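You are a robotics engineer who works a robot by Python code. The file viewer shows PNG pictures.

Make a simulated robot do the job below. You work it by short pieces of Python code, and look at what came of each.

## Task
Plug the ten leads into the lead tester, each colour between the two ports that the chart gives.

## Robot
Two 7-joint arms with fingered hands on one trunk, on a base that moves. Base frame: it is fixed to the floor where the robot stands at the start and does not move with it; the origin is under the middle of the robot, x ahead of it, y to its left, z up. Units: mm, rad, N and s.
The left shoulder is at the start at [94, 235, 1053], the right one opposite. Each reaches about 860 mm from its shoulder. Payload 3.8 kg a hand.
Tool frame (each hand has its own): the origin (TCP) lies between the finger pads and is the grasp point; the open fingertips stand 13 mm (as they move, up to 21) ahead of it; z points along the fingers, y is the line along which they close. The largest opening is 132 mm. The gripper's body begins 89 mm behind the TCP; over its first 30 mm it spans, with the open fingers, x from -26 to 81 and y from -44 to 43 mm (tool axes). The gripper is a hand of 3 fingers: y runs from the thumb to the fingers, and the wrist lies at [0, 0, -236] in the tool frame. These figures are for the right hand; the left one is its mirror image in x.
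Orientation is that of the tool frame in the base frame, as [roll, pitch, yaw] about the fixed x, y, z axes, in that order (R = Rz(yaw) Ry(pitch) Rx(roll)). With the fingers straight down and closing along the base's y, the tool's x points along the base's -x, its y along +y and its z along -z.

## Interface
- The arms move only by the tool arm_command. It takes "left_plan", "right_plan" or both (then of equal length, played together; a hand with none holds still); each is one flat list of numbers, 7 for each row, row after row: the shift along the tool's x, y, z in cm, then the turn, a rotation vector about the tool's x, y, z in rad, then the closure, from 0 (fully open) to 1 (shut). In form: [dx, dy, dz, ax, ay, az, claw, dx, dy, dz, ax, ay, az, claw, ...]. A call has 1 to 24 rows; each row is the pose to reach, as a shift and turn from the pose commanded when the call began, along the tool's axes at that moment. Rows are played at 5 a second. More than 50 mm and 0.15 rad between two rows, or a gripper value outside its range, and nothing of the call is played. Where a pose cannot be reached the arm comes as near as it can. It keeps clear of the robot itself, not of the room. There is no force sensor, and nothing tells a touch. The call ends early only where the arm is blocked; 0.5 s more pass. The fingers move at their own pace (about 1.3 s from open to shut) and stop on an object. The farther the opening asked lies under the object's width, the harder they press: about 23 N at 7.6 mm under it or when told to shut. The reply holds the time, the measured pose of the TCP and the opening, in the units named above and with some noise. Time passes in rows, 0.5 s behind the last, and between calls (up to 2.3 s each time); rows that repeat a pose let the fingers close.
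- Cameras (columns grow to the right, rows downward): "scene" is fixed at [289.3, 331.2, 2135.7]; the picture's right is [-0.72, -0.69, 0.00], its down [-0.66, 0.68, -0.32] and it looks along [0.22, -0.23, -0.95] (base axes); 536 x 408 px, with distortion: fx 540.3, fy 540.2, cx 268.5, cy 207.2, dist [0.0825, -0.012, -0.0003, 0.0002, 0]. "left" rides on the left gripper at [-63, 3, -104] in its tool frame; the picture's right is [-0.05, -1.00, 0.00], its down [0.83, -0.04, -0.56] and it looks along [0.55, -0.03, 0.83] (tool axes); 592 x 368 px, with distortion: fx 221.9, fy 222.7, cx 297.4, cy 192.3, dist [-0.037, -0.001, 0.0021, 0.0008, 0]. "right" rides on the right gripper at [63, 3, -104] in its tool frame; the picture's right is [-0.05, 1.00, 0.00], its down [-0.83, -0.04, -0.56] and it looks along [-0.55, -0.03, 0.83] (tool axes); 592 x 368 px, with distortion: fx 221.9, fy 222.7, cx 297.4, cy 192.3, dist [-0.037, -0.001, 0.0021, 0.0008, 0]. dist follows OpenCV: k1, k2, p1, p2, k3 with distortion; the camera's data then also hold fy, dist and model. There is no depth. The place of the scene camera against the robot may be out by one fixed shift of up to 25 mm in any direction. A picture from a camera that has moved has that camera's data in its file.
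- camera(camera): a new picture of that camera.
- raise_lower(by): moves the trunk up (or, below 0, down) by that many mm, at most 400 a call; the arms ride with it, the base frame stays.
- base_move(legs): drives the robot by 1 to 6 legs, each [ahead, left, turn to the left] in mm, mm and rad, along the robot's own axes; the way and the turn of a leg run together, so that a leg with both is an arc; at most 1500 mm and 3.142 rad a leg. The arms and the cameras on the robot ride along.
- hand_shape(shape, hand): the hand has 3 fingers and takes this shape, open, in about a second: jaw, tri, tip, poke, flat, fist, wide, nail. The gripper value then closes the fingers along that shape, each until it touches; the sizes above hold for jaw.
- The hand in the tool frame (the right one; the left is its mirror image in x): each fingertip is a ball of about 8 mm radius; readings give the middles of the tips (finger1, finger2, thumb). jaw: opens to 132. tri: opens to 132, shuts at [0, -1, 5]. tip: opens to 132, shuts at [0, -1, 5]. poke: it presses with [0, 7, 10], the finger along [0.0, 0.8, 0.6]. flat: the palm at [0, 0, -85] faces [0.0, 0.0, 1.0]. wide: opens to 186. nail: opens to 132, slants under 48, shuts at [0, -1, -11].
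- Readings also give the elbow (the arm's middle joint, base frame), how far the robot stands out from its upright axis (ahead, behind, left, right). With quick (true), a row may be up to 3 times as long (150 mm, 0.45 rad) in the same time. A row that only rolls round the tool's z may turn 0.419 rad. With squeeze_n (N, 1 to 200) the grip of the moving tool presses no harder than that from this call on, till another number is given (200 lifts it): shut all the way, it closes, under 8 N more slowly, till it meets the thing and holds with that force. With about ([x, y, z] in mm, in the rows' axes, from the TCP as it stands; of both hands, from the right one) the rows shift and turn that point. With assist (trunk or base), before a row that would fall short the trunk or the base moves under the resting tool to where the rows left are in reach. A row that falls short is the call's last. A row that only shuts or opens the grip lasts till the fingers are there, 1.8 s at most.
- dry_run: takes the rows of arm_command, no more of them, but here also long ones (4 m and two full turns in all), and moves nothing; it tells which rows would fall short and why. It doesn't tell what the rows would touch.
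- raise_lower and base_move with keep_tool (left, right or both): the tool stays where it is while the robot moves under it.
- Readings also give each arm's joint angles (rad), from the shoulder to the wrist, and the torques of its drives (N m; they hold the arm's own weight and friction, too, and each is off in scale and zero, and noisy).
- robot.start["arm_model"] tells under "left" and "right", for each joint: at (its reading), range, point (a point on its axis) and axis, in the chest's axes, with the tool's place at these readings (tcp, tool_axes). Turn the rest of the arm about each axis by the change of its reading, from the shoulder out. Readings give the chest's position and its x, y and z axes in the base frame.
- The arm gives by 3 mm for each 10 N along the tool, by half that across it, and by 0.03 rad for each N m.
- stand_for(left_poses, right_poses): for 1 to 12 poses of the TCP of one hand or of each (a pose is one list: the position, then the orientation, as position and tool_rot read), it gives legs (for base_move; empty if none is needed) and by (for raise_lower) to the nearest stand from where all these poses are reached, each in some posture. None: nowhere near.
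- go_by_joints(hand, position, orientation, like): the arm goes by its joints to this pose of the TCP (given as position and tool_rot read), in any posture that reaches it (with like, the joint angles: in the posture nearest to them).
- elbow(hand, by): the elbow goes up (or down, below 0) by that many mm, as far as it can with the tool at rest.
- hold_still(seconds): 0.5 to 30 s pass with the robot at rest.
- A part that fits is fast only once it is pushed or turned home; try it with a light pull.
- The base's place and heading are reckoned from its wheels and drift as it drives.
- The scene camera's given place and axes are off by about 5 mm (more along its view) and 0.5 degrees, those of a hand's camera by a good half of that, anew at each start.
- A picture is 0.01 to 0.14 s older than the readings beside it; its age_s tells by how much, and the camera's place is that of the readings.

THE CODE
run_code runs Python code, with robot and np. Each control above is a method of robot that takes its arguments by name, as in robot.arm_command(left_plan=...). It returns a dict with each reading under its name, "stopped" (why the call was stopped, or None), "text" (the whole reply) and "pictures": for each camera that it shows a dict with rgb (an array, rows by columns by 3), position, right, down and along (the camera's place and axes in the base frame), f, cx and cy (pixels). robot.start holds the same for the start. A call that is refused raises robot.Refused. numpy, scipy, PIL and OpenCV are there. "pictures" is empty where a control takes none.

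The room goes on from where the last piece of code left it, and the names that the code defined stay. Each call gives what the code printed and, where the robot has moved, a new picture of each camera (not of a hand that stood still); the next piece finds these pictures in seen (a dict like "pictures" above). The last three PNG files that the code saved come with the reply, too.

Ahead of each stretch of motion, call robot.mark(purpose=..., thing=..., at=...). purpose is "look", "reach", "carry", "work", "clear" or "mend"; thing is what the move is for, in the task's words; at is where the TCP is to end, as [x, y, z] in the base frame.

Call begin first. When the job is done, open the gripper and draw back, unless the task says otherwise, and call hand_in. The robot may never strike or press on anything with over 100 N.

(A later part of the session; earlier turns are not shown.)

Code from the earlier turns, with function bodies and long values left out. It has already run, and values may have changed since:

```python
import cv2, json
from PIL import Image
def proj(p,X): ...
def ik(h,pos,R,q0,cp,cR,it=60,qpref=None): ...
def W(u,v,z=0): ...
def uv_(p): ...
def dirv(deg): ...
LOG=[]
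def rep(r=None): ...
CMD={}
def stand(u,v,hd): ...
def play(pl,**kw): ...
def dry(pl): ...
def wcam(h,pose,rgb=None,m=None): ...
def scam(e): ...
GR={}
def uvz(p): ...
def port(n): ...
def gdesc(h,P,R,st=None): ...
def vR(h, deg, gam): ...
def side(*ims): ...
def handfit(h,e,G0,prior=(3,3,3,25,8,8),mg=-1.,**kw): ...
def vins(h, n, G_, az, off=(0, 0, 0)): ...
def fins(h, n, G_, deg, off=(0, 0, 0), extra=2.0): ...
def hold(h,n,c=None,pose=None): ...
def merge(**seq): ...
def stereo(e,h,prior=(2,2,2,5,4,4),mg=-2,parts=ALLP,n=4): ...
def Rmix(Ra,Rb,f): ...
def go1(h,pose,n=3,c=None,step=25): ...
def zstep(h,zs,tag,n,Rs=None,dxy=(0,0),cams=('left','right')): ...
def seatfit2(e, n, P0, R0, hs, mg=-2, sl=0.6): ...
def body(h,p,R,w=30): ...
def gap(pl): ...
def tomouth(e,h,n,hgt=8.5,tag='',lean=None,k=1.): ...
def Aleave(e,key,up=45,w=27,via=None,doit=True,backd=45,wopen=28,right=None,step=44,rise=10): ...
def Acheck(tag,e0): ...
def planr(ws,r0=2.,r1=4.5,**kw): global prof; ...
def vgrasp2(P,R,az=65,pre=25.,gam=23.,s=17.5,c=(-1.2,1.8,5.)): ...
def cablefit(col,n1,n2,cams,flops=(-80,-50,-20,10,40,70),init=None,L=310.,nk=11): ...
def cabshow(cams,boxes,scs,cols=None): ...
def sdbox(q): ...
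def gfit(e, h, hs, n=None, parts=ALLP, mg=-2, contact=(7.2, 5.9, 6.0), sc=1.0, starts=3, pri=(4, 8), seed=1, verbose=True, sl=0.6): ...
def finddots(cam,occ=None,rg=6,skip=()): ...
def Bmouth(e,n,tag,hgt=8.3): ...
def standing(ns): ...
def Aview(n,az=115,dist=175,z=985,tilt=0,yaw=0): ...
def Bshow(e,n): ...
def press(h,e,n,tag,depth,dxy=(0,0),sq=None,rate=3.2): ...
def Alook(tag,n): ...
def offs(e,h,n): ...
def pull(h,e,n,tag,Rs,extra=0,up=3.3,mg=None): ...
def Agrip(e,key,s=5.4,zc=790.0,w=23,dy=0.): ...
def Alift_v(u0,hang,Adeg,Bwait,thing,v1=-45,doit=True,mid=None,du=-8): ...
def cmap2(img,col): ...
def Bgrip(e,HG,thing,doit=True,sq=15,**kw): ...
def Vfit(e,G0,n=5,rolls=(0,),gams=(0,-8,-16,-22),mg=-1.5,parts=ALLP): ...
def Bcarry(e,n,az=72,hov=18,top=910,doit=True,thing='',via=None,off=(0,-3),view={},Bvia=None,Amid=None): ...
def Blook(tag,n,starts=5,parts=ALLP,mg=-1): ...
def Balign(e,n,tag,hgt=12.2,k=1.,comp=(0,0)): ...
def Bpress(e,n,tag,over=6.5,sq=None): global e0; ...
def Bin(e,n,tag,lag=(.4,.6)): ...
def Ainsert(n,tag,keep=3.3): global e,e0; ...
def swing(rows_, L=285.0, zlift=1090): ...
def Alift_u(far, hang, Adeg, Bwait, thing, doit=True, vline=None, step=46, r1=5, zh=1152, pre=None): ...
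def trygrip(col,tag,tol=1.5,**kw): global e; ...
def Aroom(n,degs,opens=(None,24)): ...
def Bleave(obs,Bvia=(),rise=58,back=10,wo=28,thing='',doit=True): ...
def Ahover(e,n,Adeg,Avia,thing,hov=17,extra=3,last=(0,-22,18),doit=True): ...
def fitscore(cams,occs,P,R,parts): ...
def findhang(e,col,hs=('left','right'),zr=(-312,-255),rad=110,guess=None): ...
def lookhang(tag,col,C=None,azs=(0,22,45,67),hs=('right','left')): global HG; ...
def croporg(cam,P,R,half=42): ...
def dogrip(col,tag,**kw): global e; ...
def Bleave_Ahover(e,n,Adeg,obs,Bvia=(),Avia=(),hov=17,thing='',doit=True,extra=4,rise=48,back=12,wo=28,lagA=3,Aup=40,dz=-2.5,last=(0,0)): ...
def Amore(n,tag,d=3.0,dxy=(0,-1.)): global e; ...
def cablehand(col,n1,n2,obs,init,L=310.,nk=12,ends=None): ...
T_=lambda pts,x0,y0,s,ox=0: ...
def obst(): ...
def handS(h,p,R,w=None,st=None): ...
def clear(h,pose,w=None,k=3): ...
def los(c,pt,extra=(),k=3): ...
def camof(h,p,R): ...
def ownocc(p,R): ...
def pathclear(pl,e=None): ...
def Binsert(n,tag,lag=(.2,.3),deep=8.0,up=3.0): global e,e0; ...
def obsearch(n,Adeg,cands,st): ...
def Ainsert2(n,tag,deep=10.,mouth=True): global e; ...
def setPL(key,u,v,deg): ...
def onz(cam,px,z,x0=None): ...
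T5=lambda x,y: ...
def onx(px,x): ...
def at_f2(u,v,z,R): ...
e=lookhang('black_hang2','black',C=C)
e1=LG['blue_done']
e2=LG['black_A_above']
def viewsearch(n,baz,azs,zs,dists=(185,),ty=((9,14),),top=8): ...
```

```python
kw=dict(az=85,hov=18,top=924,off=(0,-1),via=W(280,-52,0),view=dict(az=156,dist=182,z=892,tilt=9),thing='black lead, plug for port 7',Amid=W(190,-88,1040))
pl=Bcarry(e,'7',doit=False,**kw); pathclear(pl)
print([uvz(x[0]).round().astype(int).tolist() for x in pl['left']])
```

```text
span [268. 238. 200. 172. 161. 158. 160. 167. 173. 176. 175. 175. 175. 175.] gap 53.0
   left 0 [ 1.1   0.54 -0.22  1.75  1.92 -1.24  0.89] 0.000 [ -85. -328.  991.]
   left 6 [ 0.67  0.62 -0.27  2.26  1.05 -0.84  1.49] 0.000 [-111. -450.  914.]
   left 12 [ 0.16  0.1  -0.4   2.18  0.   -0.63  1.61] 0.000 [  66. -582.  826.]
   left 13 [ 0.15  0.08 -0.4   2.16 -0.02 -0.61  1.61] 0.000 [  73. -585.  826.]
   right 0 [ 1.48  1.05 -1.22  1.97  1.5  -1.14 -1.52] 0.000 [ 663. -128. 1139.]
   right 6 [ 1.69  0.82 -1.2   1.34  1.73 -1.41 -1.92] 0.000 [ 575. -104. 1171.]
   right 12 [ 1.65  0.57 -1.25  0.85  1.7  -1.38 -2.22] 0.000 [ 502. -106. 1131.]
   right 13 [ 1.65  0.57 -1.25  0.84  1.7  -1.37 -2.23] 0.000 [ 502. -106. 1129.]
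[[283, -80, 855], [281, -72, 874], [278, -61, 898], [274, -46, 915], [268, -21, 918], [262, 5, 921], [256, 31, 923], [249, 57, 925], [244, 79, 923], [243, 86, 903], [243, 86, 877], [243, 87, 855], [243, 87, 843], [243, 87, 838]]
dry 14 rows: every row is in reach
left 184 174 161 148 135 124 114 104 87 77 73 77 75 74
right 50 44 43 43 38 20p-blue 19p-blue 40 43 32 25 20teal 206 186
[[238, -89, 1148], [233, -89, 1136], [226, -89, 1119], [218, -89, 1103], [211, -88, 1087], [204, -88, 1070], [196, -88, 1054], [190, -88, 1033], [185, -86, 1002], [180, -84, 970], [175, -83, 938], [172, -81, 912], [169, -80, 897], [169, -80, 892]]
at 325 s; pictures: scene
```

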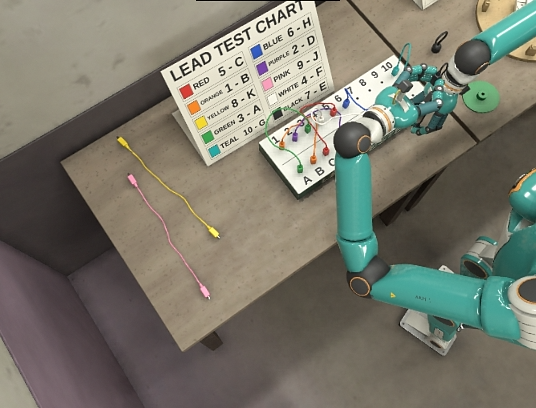

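```python
pl=Bcarry(e,'7',**kw)
e=Blook('black_B_hover','7'); e0=e
```

```text
span [268. 238. 200. 172. 161. 158. 160. 167. 173. 176. 175. 175. 175. 175.] gap 53.0
   left 0 [ 1.1   0.54 -0.22  1.75  1.92 -1.24  0.89] 0.000 [ -85. -328.  991.]
   left 6 [ 0.67  0.62 -0.27  2.26  1.05 -0.84  1.49] 0.000 [-111. -450.  914.]
   left 12 [ 0.16  0.1  -0.4   2.18  0.   -0.63  1.61] 0.000 [  66. -582.  826.]
   left 13 [ 0.15  0.08 -0.4   2.16 -0.02 -0.61  1.61] 0.000 [  73. -585.  826.]
   right 0 [ 1.48  1.05 -1.22  1.97  1.5  -1.14 -1.52] 0.000 [ 663. -128. 1139.]
   right 6 [ 1.69  0.82 -1.2   1.34  1.73 -1.41 -1.92] 0.000 [ 575. -104. 1171.]
   right 12 [ 1.65  0.57 -1.25  0.85  1.7  -1.38 -2.22] 0.000 [ 502. -106. 1131.]
   right 13 [ 1.65  0.57 -1.25  0.84  1.7  -1.37 -2.23] 0.000 [ 502. -106. 1129.]
[[283, -80, 855], [281, -72, 874], [278, -61, 898], [274, -46, 915], [268, -21, 918], [262, 5, 921], [256, 31, 923], [249, 57, 925], [244, 79, 923], [243, 86, 903], [243, 86, 877], [243, 87, 855], [243, 87, 843], [243, 87, 838]]
dry 14 rows: every row is in reach
left rows 14 err [-1.7  0.8  0.8] [2. 4. 2.]
right rows 14 err [ 0.7 -0.1 -0.2] [1. 2. 1.]
left uvz [168.1 -82.  892.8] w 14.3 q [ 0.14  0.05 -0.39  2.17 -0.01 -0.62  1.57] elb [  82. -588.  824.]
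right uvz [243.5  91.3 871.8] w 6.1 q [ 1.63  0.57 -1.21  0.85  1.66 -1.38 -2.23] elb [ 503. -105. 1126.]
base uv [ 324. -542.] hd 14.9 chest [24.2, -330.1, 1155.3] out [685.0, 280.0, 314.0, 353.0]
drift [-2.64 -6.46  0.36]
  left ['7', '9', 'J', 'K'] corr [-0.6 -0.2  0.1  0.6 -1.  -2.2] res [0.1 0.1 0.1 0.1]
  right ['7', '8'] corr [ 0.6  0.2 -0.8 -0.3 -0.2  1.8] res [0.4 0.3]
[[11.6, 12.0, 6.1], [-11.9, 9.4, 4.8], [0.7, -10.8, 2.4]]
port 7 face u,v,z [ 0.6  1.1 17.6] tip [0.7 1.1 7.8] lean 0.0
gfit ('right', 'left') gam 10.1 side -6.6 | f1 [-16.7  -4.7 -12.6] f2 [-21.8  13.6   1.5] th [-19.6  -7.5  12.6] | tip [ 5.9  0.4 32.9] sd [5.8 6.7 6.4] score [0.77, 0.77, 0.76, 0.75, 0.74] spread [0.  0.  0.1 0.4 0.2]
port 7 face u,v,z [ 0.6  1.5 17.8] tip [0.2 1.8 8. ] lean 2.6
at 329 s; pictures: scene, right, left, a.png
```

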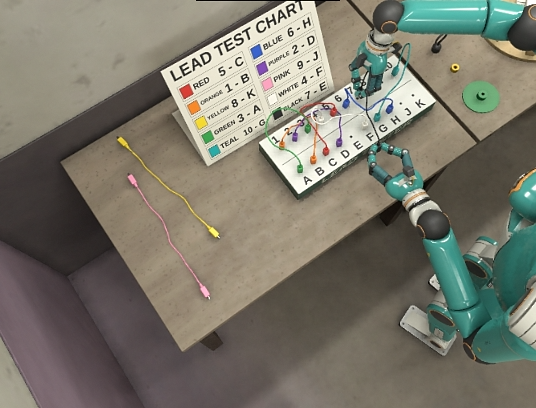

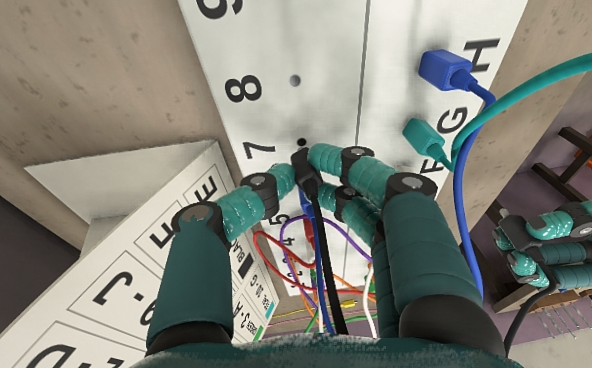

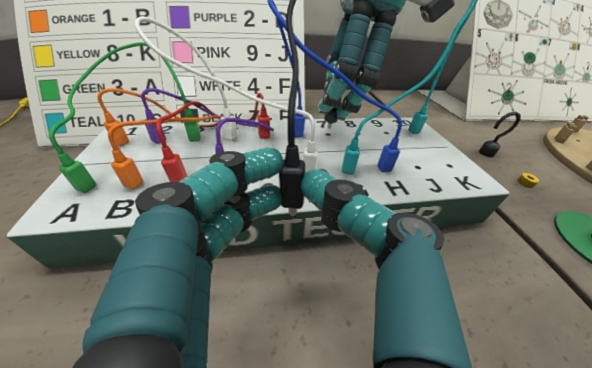

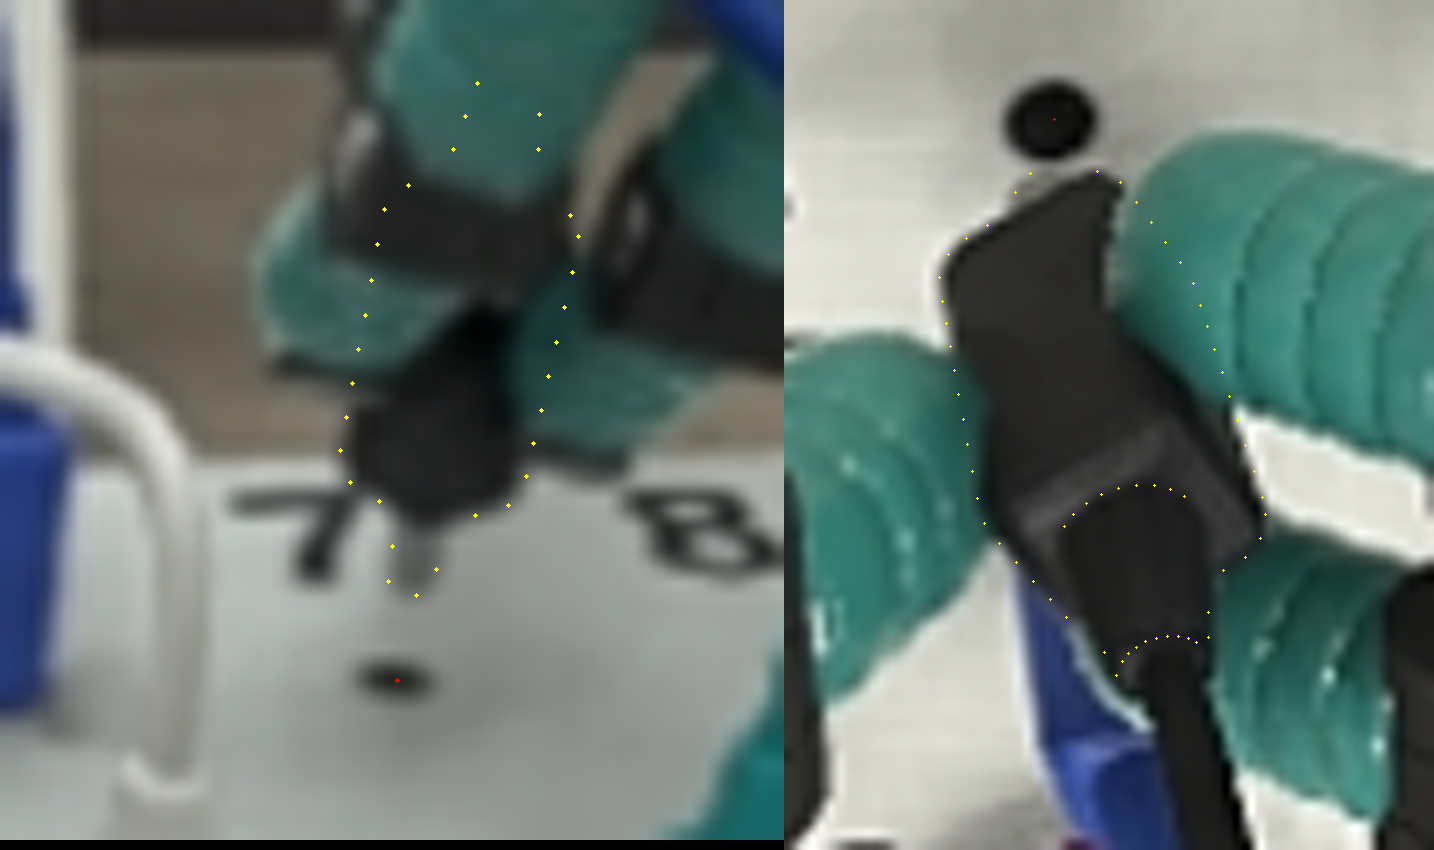

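```python
robot.mark(purpose='carry',thing='black lead, plug for port 7',at=[float(x) for x in CMD['right'][0]-[0,0,6]])
e=Balign(e,'7','black_B_al',k=.7)
```

```text
right rows 2 err [ 0.5 -1.3  0.1] [ 2. -4. -0.]
drift [-2.94 -6.08 -0.61]
  left ['7', '9', 'J', 'K'] corr [-0.3  0.1 -0.1 -0.1 -0.2 -0.8] res [0.1 0.2 0.  0. ]
  right ['8'] corr [ 0.3 -0.  -0.  -0.  -0.1  0.1] res [0.]
[[11.6, 12.0, 6.1], [-11.9, 9.4, 4.8], [0.7, -10.8, 2.4]]
port 7 face u,v,z [ 0.2  0.7 13.2] tip [0.1 0.8 3.4] lean 1.0
gfit ('right', 'left') gam 10.6 side -6.6 | f1 [-16.9  -5.  -12.8] f2 [-22.2  13.3   1.4] th [-19.9  -7.9  12.4] | tip [ 5.8  0.4 33.2] sd [6.  6.4 6.4] score [0.81, 0.8, 0.8] spread [0.  0.1 0. ]
port 7 face u,v,z [ 0.   0.7 12.9] tip [-0.   0.8  3.1] lean 0.8
at 329 s; pictures: scene, right, a.png
```

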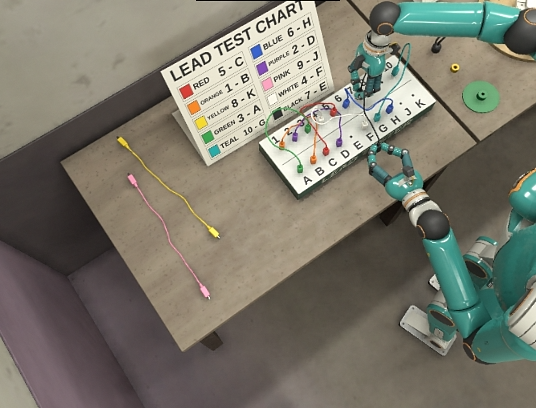

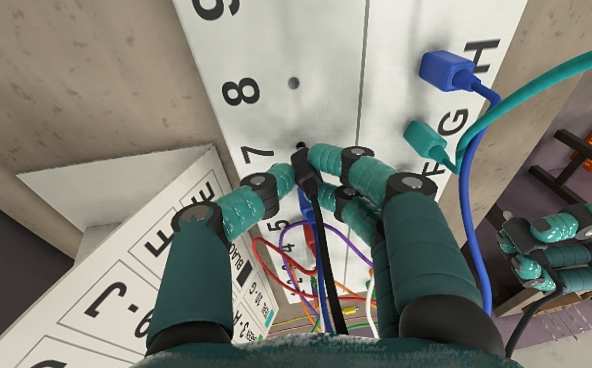

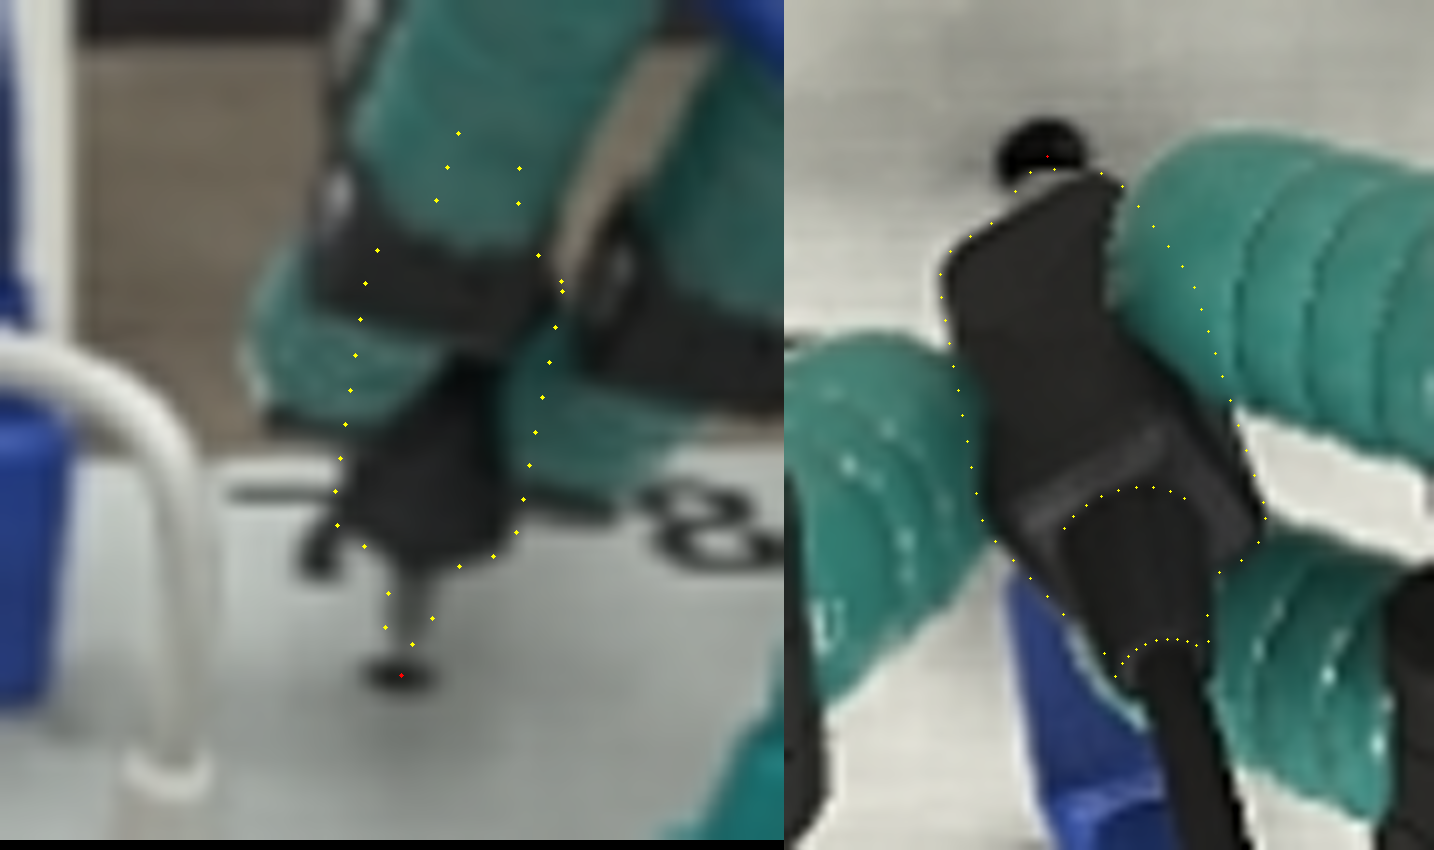

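```python
robot.mark(purpose='work',thing='black plug into port 7',at=[float(x) for x in CMD['right'][0]-[0,0,13]])
print(Binsert('7','black_B',lag=(0,.4),up=2.8))
```

```text
right rows 2 err [ 0.5 -0.9  0.8] [ 2. -4. -0.]
force [1.2 0.6 0.6]
port 7 face u,v,z [-0.3 -0.3  7. ] tip [-0.3 -0.1 -2.8] lean 0.8
gfit ('right', 'left') gam 10.7 side -7.5 | f1 [-16.4  -4.9 -12.6] f2 [-21.6  13.5   1.3] th [-19.   -7.4  12.6] | tip [ 6.  -0.1 32.4] sd [5.8 6.6 6.4] score [0.73, 0.72, 0.72] spread [0. 0. 0.]
port 7 face u,v,z [0.1 0.1 7.7] tip [ 0.1  0.4 -2.1] lean 1.7
right rows 5 err [0.3 0.2 7. ] [ 4. -8. -1.]
black_B_press cmd z 844.2 z 851.5 force [ 2.4 -0.1  8.2] [[12.2, 12.5, 5.8], [-12.1, 7.9, 3.9], [0.7, -10.8, 2.4]]
port 7 face u,v,z [-0.2  0.5 -1.5] tip [ -0.2   0.8 -11.3] lean 1.9
seat 7 ('right', 'left') height 0.2 +-0.5 others [np.float64(0.2), np.float64(0.1), np.float64(5.0)] play [ 0.1 -0. ] lean [ 0.7 -0.6] roll -0.9 score 0.76
right rows 2 err [-0.3  0.3 -0.8] [ 1. -3. -0.]
black_B_pull cmd z 854.3 z 853.5 force [ 0.2 -0.  -2.1] w 5.8
port 7 face u,v,z [ 0.3 -0.2  2.2] tip [ 0.2 -0.1 -7.6] lean 0.7
seat 7 ('right', 'left') height 0.7 +-0.5 others [np.float64(0.7)] play [0.2 0.1] lean [ 0.8 -0.9] roll -0.2 score 0.77
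True
at 333 s; pictures: scene, right, a.png
```

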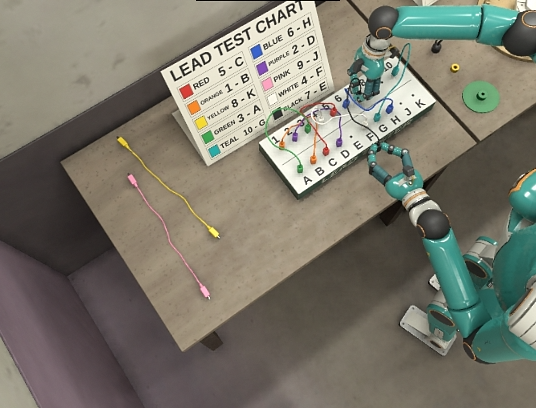

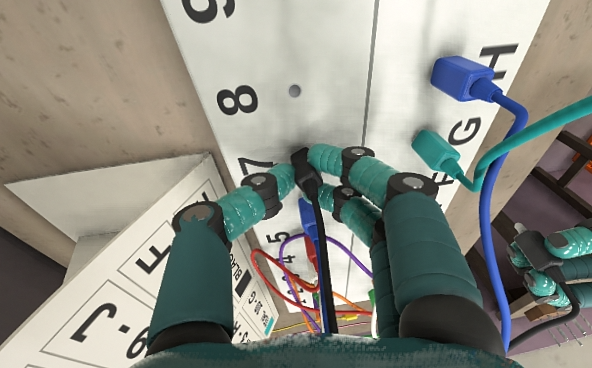

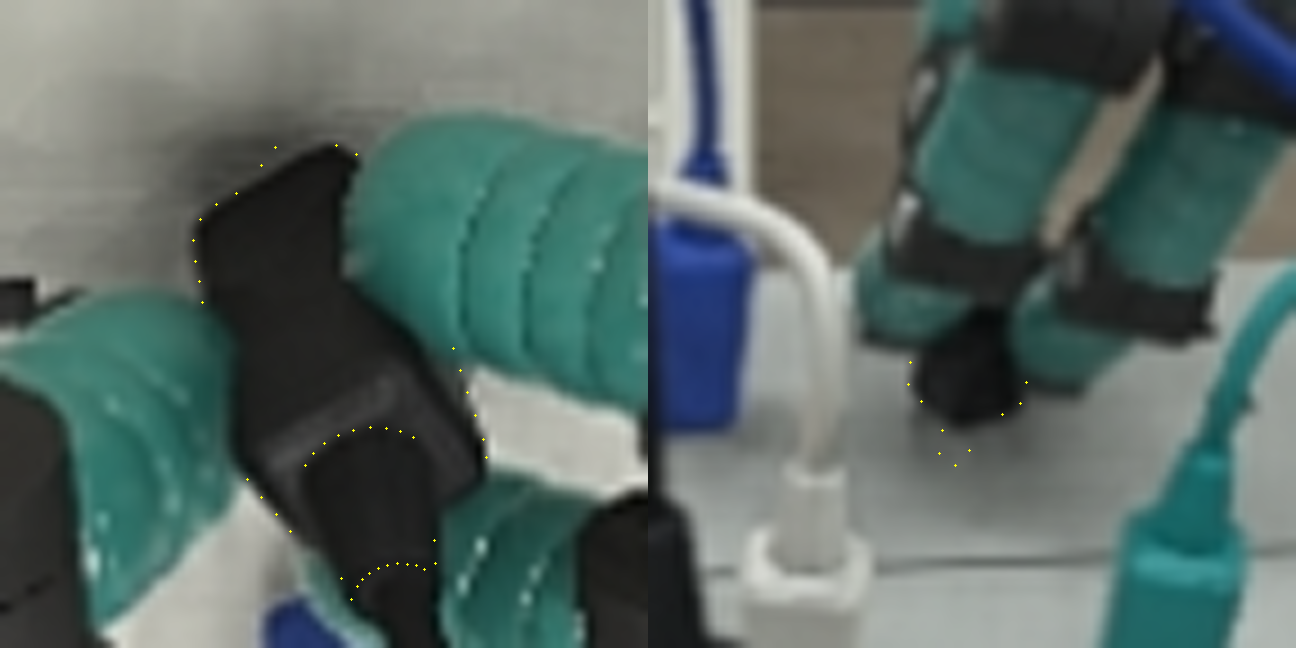

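```python
LG={d['tag']:d for d in LOG}
def profile(img,x0,x1,y0,y1): return img[y0:y1,x0:x1].astype(float).mean((1,2))
q=proj(e['cam']['left'],port('7'))[0]; print(q)
x=int(round(q[0])); y=int(round(q[1]))
for t in('black_B_in','black_B_press','black_B_pull'):
    d=LG[t]; pr=profile(d['left']['rgb'],x-1,x+3,y-8,y+9); print(t,pr.round(),proj(d['cam']['left'],port('7'))[0].round(2))
q6=proj(e['cam']['left'],port('6'))[0]; x6,y6=q6.round().astype(int); print('6',q6,profile(e['left']['rgb'],x6-1,x6+2,y6-8,y6+9).round())
Image.fromarray(side(*[cv2.resize(LG[t]['left']['rgb'][y-25:y+15,x-40:x+20],None,fx=14,fy=14,interpolation=cv2.INTER_CUBIC) for t in('black_B_press','black_B_pull')])).save('a.png')
```

```text
[327.27 134.01]
black_B_in [ 33.  30.  31.  42.  59.  71.  71.  60.  53.  73.  94.  99. 101. 106. 112. 116. 120.] [327.82 133.85]
black_B_press [ 19.  19.  22.  25.  25.  24.  24.  23.  24.  45.  70.  81.  87.  91.  96. 104. 109.] [327.24 133.16]
black_B_pull [ 21.  20.  23.  26.  25.  25.  24.  24.  23.  25.  49.  74.  87.  90.  95.  98. 103.] [327.27 134.01]
6 [295.81 135.03] [ 65.  66.  67.  67.  66.  67.  66.  64.  58.  54.  85. 114. 126. 133. 133. 136. 141.]
at 333 s; pictures: a.png
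```

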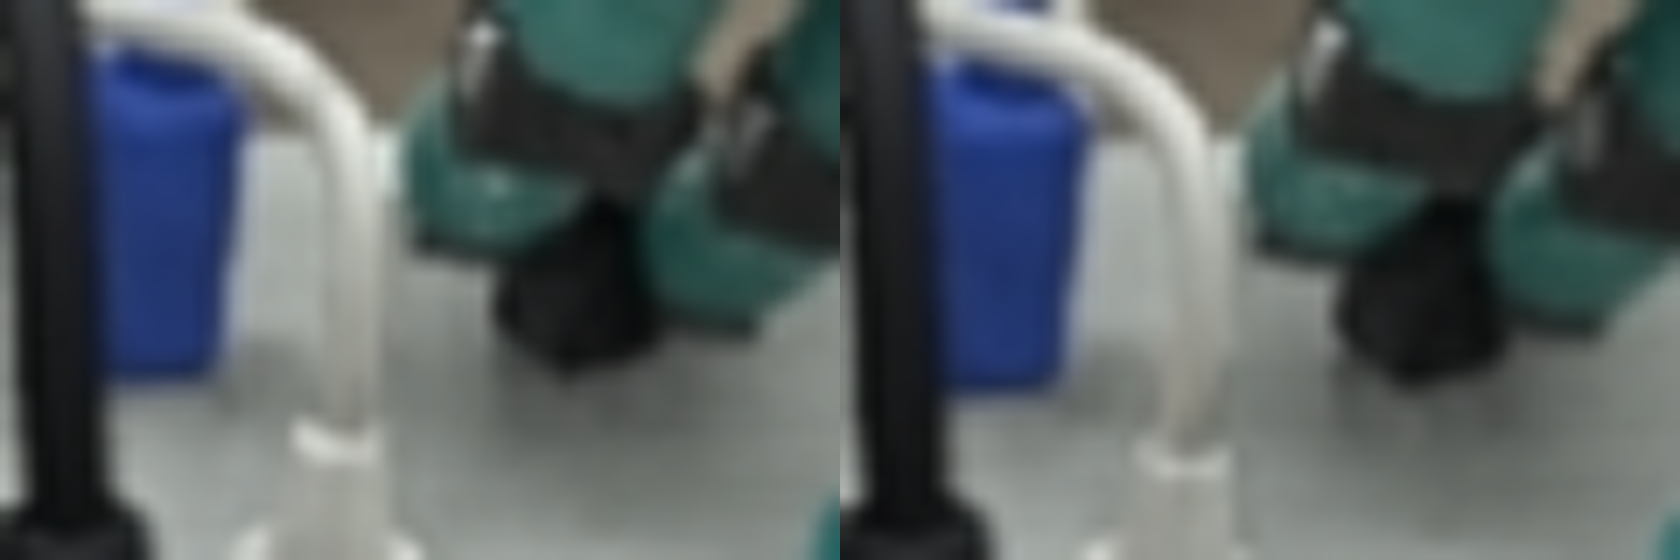

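```python
def obsearch2(n,Adeg,cands,st,top=10):
    Ca,ra_=handS('left',*fins('left',n,GR['left'],Adeg,(0,0,14),3)); o=[]
    for ob in cands:
        t=(W(*ob[:3]),vR('right',ob[3],ob[4])); Cb,rb_=handS('right',*t,36); c=camof('right',*t); cam=wcam('right',t)
        cl_=clear('right',t,36,1); ga=(np.linalg.norm(Ca[:,None]-Cb[None],axis=2)-ra_[:,None]-rb_[None]).min()
        if cl_[0][0]<20 or ga<30: continue
        ex=[('A',(Ca,ra_)),('B',(Cb[:39],rb_[:39]))]; l=los(c,port(n)+[0,0,4],ex,2); l2=los(c,port(n)+[0,0,46],ex,1)
        o.append((l[0][0]+.1*min(l2[0][0],8),ob,cl_,round(ga),l,l2,round(np.linalg.norm(c-port(n))),proj(cam,port(n))[0].round(),t))
    o.sort(key=lambda x:-x[0])
    for x in o[:top]:
        q,er,P=ik('right',*x[-1],[1.35,1.46,-1.2,2.2,1.21,-.93,-.98],*stand(*st)); print(*x[1:-1],q.round(2),'%.3f'%er)
cands=[]
for az in range(56,100,4):
    for z in (850,865,880,900,918):
        for d in (150,175):
            for gam in (30,40):
                p=port('E')-d*dirv(az); u,v=uv_(p); cands.append((round(u),round(v),z,az,gam))
obsearch2('E',5,cands,(324,-538,15))
a,b=stereo(e,'left'); print(gdesc('left',*GR['left'],e['st']),GR['left'][0].round(1)); Image.fromarray(side(a,b)).save('a.png')
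```

```text
(322, -72, 850, 64, 40) [(48.0, 'H')] 69 [(12.0, 'A'), (12.0, 'F')] [(2.0, 'A')] 296 [303. 209.] [ 1.17  1.27 -1.26  2.25  0.82 -0.71 -0.92] 0.000
(299, -61, 850, 64, 40) [(26.0, 'H')] 47 [(11.0, 'A'), (12.0, 'F')] [(3.0, 'A')] 271 [303. 205.] [ 1.21  1.2  -1.27  2.19  0.84 -0.74 -0.92] 0.000
(295, -70, 850, 60, 40) [(33.0, 'H')] 40 [(11.0, 'A'), (15.0, 'F')] [(2.0, 'A')] 272 [303. 205.] [ 1.2   1.17 -1.26  2.23  0.72 -0.83 -0.77] 0.000
(316, -83, 850, 60, 40) [(55.0, 'H')] 61 [(11.0, 'A'), (15.0, 'F')] [(2.0, 'A')] 296 [303. 209.] [ 1.16  1.24 -1.25  2.3   0.7  -0.81 -0.75] 0.000
(304, -52, 865, 68, 40) [(20.0, 'H')] 56 [(10.0, 'A'), (10.0, 'F')] [(5.0, 'A')] 276 [302. 193.] [ 1.26  1.24 -1.26  2.15  1.01 -0.68 -1.11] 0.000
(322, -72, 865, 64, 40) [(48.0, 'H')] 70 [(10.0, 'A'), (12.0, 'F')] [(4.0, 'A')] 299 [303. 198.] [ 1.2   1.3  -1.25  2.27  0.86 -0.73 -0.92] 0.000
(310, -93, 850, 56, 40) [(63.0, 'H')] 54 [(10.0, 'A'), (18.0, 'F')] [(1.0, 'A')] 296 [303. 209.] [ 1.15  1.19 -1.26  2.35  0.6  -0.92 -0.61] 0.000
(322, -72, 850, 64, 30) [(48.0, 'H')] 67 [(9.0, 'A'), (12.0, 'F')] [(5.0, 'A')] 292 [304. 232.] [ 1.3   1.21 -1.28  2.2   1.04 -0.9  -1.  ] 0.000
(304, -52, 850, 68, 30) [(20.0, 'H')] 53 [(9.0, 'A'), (10.0, 'F')] [(5.0, 'A')] 269 [304. 226.] [ 1.33  1.16 -1.29  2.08  1.14 -0.88 -1.16] 0.000
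(327, -61, 850, 68, 30) [(42.0, 'H')] 75 [(9.0, 'F'), (10.0, 'A')] [(5.0, 'A')] 292 [304. 232.] [ 1.31  1.23 -1.29  2.14  1.14 -0.85 -1.17] 0.000
{'rms': 0.75, 'n': 250, 'sd': array([0.07, 0.04, 0.08, 0.47, 0.17, 0.1 ]), 'score': [0.59, 0.58, 0.58, 0.56], 'tipspread': array([0. , 0.1, 0.1, 0.3])}
tilt 3.6 yaw 2.4 roll 1.8 | f1 [-30.1 -12.1   1.6] f2 [ -6.1 -11.7   3.2] th [-18.1  12.9   5.5] | tip [27.3  0.1  8.9] [17.5  0.5  8.3]
at 333 s; pictures: a.png
```

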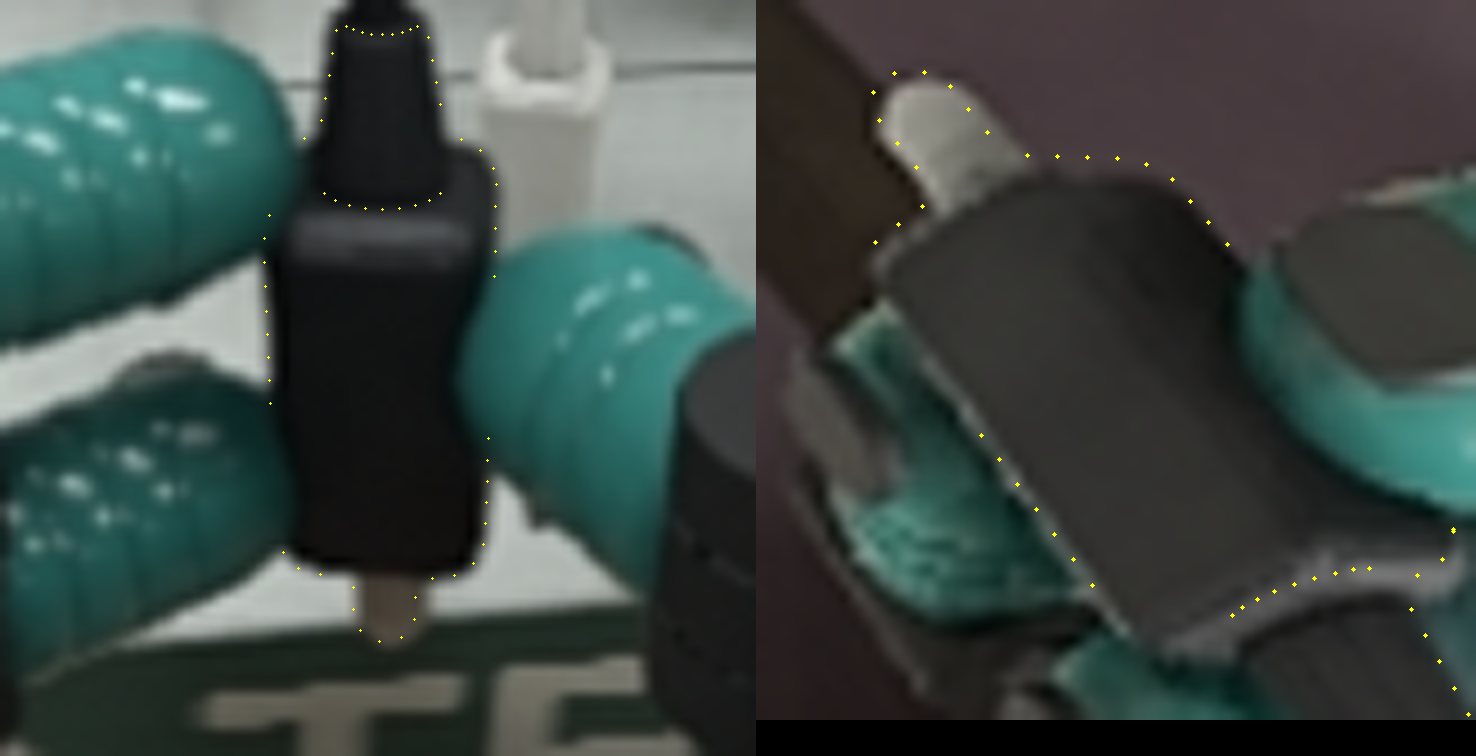

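```python
GR['left'],im=handfit('left',e,GR['left'],mg=-2,prior=(2,2,2,6,4,4),spread=(1,1,1,3,2,2),n=6); print(gdesc('left',*GR['left'],e['st']),GR['left'][0].round(1))
Aroom('E',(7,5,3,1),opens=(None,18))
kwA=dict(Bvia=[W(268,30,955),W(296,-62,940)],Avia=[],rise=62,back=6,wo=26,lagA=7,Aup=14,last=(1,-22),hov=16,extra=3,thing='black lead, plug for port E')
obs=(W(314,-76,864),vR('right',62,37))
pl=Bleave_Ahover(e,'E',4.5,obs,doit=False,**kwA); pathclear(pl)
```

```text
left gam -87.8 side -3.0 | f1 [-30.8 -11.9   3.1] f2 [ -6.8 -11.8   4.1] th [-18.4  13.    6. ] | tip [27.9 -0.2  9.1] {'rms': 0.61, 'n': 137, 'sd': array([0.4 , 0.06, 0.58, 0.55, 0.38, 0.12]), 'score': [0.73, 0.73, 0.73, 0.73], 'tipspread': array([0., 0., 0., 0.])}
tilt 2.2 yaw 3.0 roll 3.5 | f1 [-30.8 -11.9   3.1] f2 [ -6.8 -11.8   4.1] th [-18.4  13.    6. ] | tip [27.9 -0.2  9.1] [18.1  0.3  8.7]
7 [[40.3, 4.9, 3.9, 35.5], [37.6, 3.6, -2.6, 32.1]]
5 [[39.3, 3.7, 5.0, 37.5], [36.5, 2.4, -1.4, 33.4]]
3 [[38.4, 2.5, 6.1, 39.2], [35.3, 1.1, -0.1, 34.7]]
1 [[37.5, 1.3, 7.3, 40.9], [34.2, -0.2, 1.2, 35.9]]
gap [112. 112. 114. 117. 117. 107. 100.  86.  73.  64.  55.  66.  67.]
   left 0 [ 0.14  0.06 -0.39  2.16 -0.01 -0.61  1.57] 0.000 [  79. -587.  826.]
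   left 6 [ 0.14  0.06 -0.39  2.16 -0.01 -0.61  1.57] 0.000 [  79. -587.  826.]
   left 12 [ 0.23 -0.33 -0.21  1.78 -0.4  -0.32  1.57] 0.000 [ 187. -532.  847.]
   right 0 [ 1.63  0.52 -1.26  0.77  1.69 -1.38 -2.26] 0.000 [ 487. -109. 1119.]
   right 6 [ 1.62  0.95 -1.18  1.56  1.67 -1.27 -1.72] 0.000 [ 619. -113. 1166.]
   right 12 [ 1.22  1.23 -1.21  2.25  0.89 -0.85 -0.9 ] 0.000 [ 731. -170. 1113.]
A [[167, -70, 890], [162, -39, 882], [160, -12, 872], [159, -1, 865]]
B [[243, 89, 861], [246, 89, 887], [251, 80, 918], [260, 53, 938], [270, 24, 952], [280, -9, 949], [290, -42, 943], [299, -64, 925], [308, -71, 891], [312, -75, 871], [314, -76, 864]]
dry 13 rows: every row is in reach
right -15p-7 57 57 18blue 19teal 22blue 30 18teal 27 44 52 51 53
left 71 71 71 71 71 71 71 71 71 62 39 15D 5D
at 333 s; pictures: scene
```

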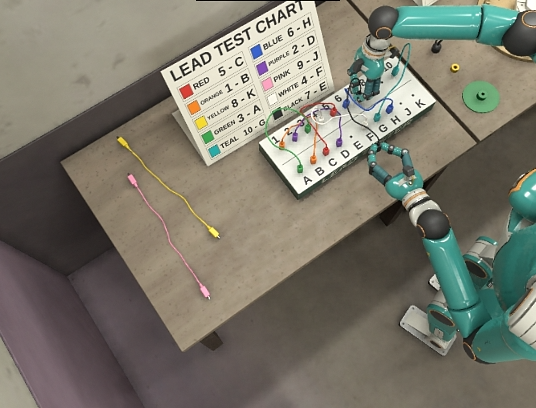

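```python
Ah=pl['left'][-1]; rb=pl['right']
ra=planr({'left':[(Ah[0]-24*dirv(4)+[0,0,15],Ah[1]),Ah[:2]]},r0=1.5,r1=4,nmin=8,smooth=.15)['left']
pl=merge(right=rb,left=hold('left',6)+ra); print(gap(pl)); pathclear(pl); print([uvz(x[0]).round().astype(int).tolist() for x in ra])
if dry(pl):
    robot.mark(purpose='carry',thing='black lead, plug for port E',at=[float(x) for x in Ah[0]]); play(pl,squeeze_n=15); rep()
    e=Alook('black_A_hover','E'); e0=e
```

```text
[112. 112. 114. 117. 117. 107.  98.  79.  66.  58.  59.  65.  67.  67.]
right -15p-7 57 57 18blue 19teal 22blue 30 18teal 27 44 52 51 53 53
left 71 71 71 71 71 71 67 55 45 36 25 14D 7D 5D
[[168, -76, 891], [166, -62, 888], [164, -48, 885], [162, -34, 882], [161, -21, 877], [160, -10, 871], [159, -3, 866], [159, -1, 865]]
dry 14 rows: every row is in reach
right rows 14 err [-1.4 -1.2  0. ] [-0. -1.  2.]
left rows 14 err [-0.6 -0.9  0.8] [3. 1. 1.]
left uvz [160.1  -1.3 865.6] w 14.1 q [ 0.3  -0.09 -0.39  1.79 -0.75 -0.47  2.15] elb [ 115. -526.  829.]
right uvz [315.4 -77.2 864. ] w 34.6 q [ 1.2   1.23 -1.2   2.25  0.89 -0.85 -0.91] elb [ 733. -171. 1111.]
base uv [ 324. -542.] hd 14.9 chest [24.0, -330.2, 1155.6] out [579.0, 280.0, 307.0, 556.0]
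drift [-2.63 -6.97 -2.8 ]
  left ['8', '9', 'E', 'J'] corr [ 0.2  0.6 -0.3  0.6 -0.9 -1.6] res [0.1 0.1 0.1 0.1]
  right ['8', '9', 'E', 'J', 'K'] corr [-0.2 -0.6  0.   0.6  0.9  1.3] res [0.  0.1 0.1 0.  0.1]
left gam -85.4 side -3.5 | f1 [-31.3 -11.9   2.3] f2 [ -7.4 -12.    4.3] th [-18.4  14.6   6. ] | tip [28.2 -0.6 10.2] {'rms': 0.6, 'n': 152, 'sd': array([0.45, 0.06, 0.58, 0.55, 0.37, 0.12]), 'score': [0.66, 0.63, 0.61, 0.6], 'tipspread': array([0. , 0.2, 0.5, 0.6])}
port E face u,v,z [ 0.5 -0.1 15.6] tip [ 0.5 -0.2  5.8] lean 0.7
{'rms': 0.61, 'n': 202, 'sd': array([0.14, 0.05, 0.18, 0.5 , 0.23, 0.12]), 'score': [0.65, 0.64, 0.64, 0.64], 'tipspread': array([0. , 0.1, 0.1, 0.1])}
port E face u,v,z [ 0.6 -0.9 16.3] tip [ 0.6 -0.9  6.5] lean 0.6
tilt 4.8 yaw 3.5 roll 2.5 | f1 [-30.6 -12.    1.4] f2 [ -6.7 -12.    3.5] th [-17.7  14.6   5.1] | tip [27.5 -0.6  9.4]
at 338 s; pictures: scene, right, left, a.png
```

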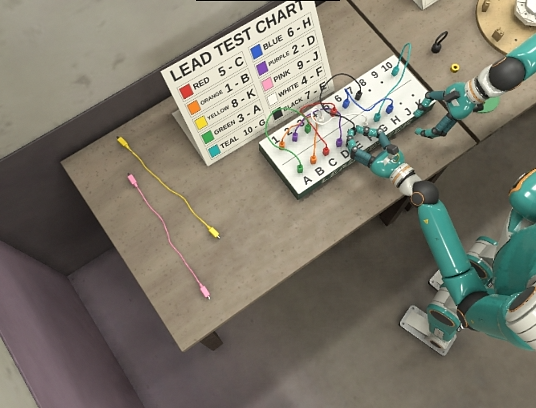

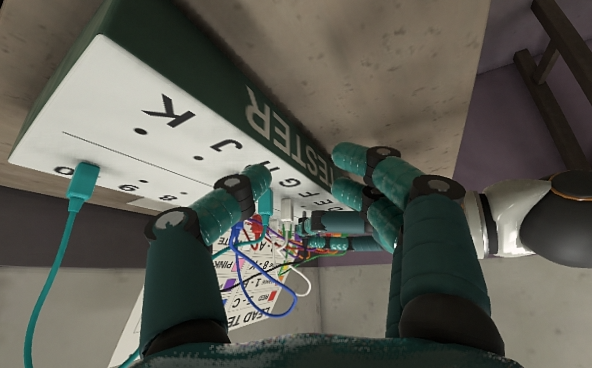

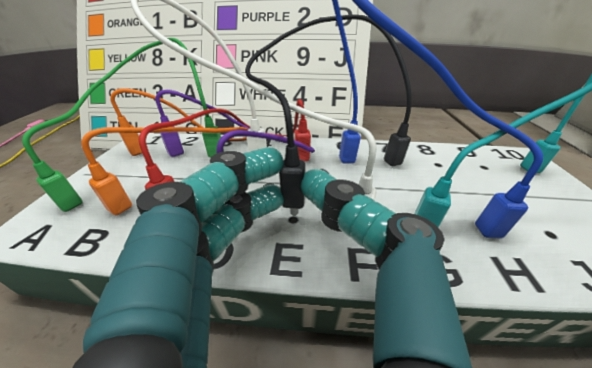

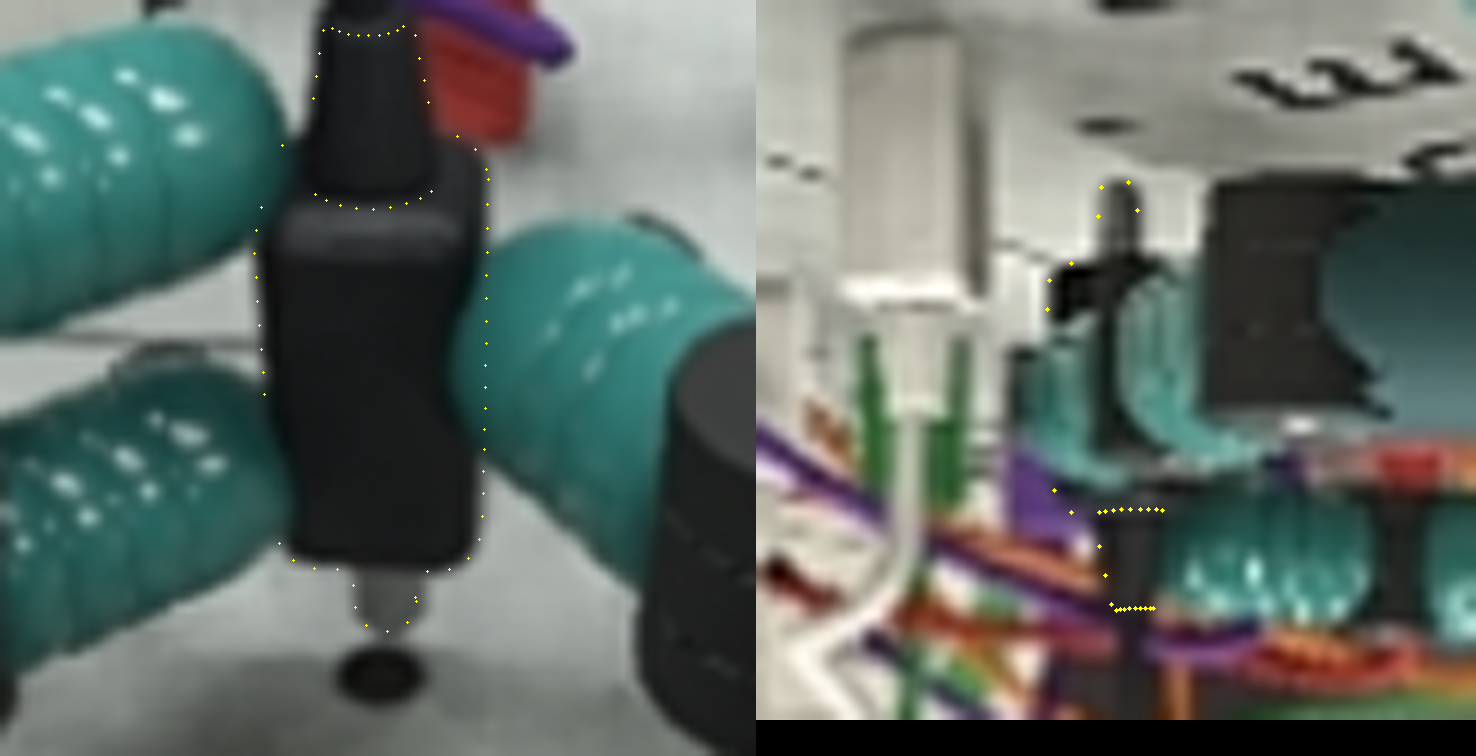

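```python
robot.mark(purpose='work',thing='black plug into port E',at=[float(x) for x in CMD['left'][0]-[0,0,16]])
print(Ainsert2('E','black_A',deep=9.5))
```

```text
left rows 2 err [-0.2  0.3  0. ] [ 1. -1.  1.]
force [-1.7  0.6  1. ]
port E face u,v,z [-0.   1.4  8.6] tip [ 0.1  1.4 -1.2] lean 0.7
{'rms': 0.61, 'n': 204, 'sd': array([0.15, 0.05, 0.2 , 0.44, 0.23, 0.11]), 'score': [0.64, 0.64, 0.64, 0.64], 'tipspread': array([0. , 0.1, 0. , 0. ])}
port E face u,v,z [0.1 0.5 9. ] tip [ 0.3  0.1 -0.8] lean 3.0
left rows 6 err [-1.5 -1.4  8.3] [  2. -15.  -0.]
black_A_press cmd z 839.0 z 847.1 force [-2.6  2.7 15. ] [[-11.9, 13.9, 5.2], [12.1, 12.6, 5.1], [-0.5, -12.1, 3.0]]
port E face u,v,z [ 1.2 -0.3 -0.9] tip [  1.3  -0.7 -10.7] lean 2.0
seat E ('left', 'right') height 0.1 +-0.3 others [np.float64(0.1), np.float64(2.0), np.float64(7.3)] play [-0.   0.1] lean [ 1.6 -0. ] roll 0.7 score 0.70
left rows 2 err [-0.3 -1.  -0.5] [ 2.  3. -2.]
black_A_pull cmd z 850.4 z 848.6 force [-3.3 -2.1 -3.4] w 13.1
port E face u,v,z [ 0.1 -0.9  0.5] tip [ 0.2 -1.4 -9.3] lean 3.1
seat E ('left', 'right') height 0.3 +-0.3 others [np.float64(0.1)] play [-0.4  0.3] lean [ 0.2 -1.1] roll 0.5 score 0.69
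True
at 341 s; pictures: scene, left, b.png, a.png
```

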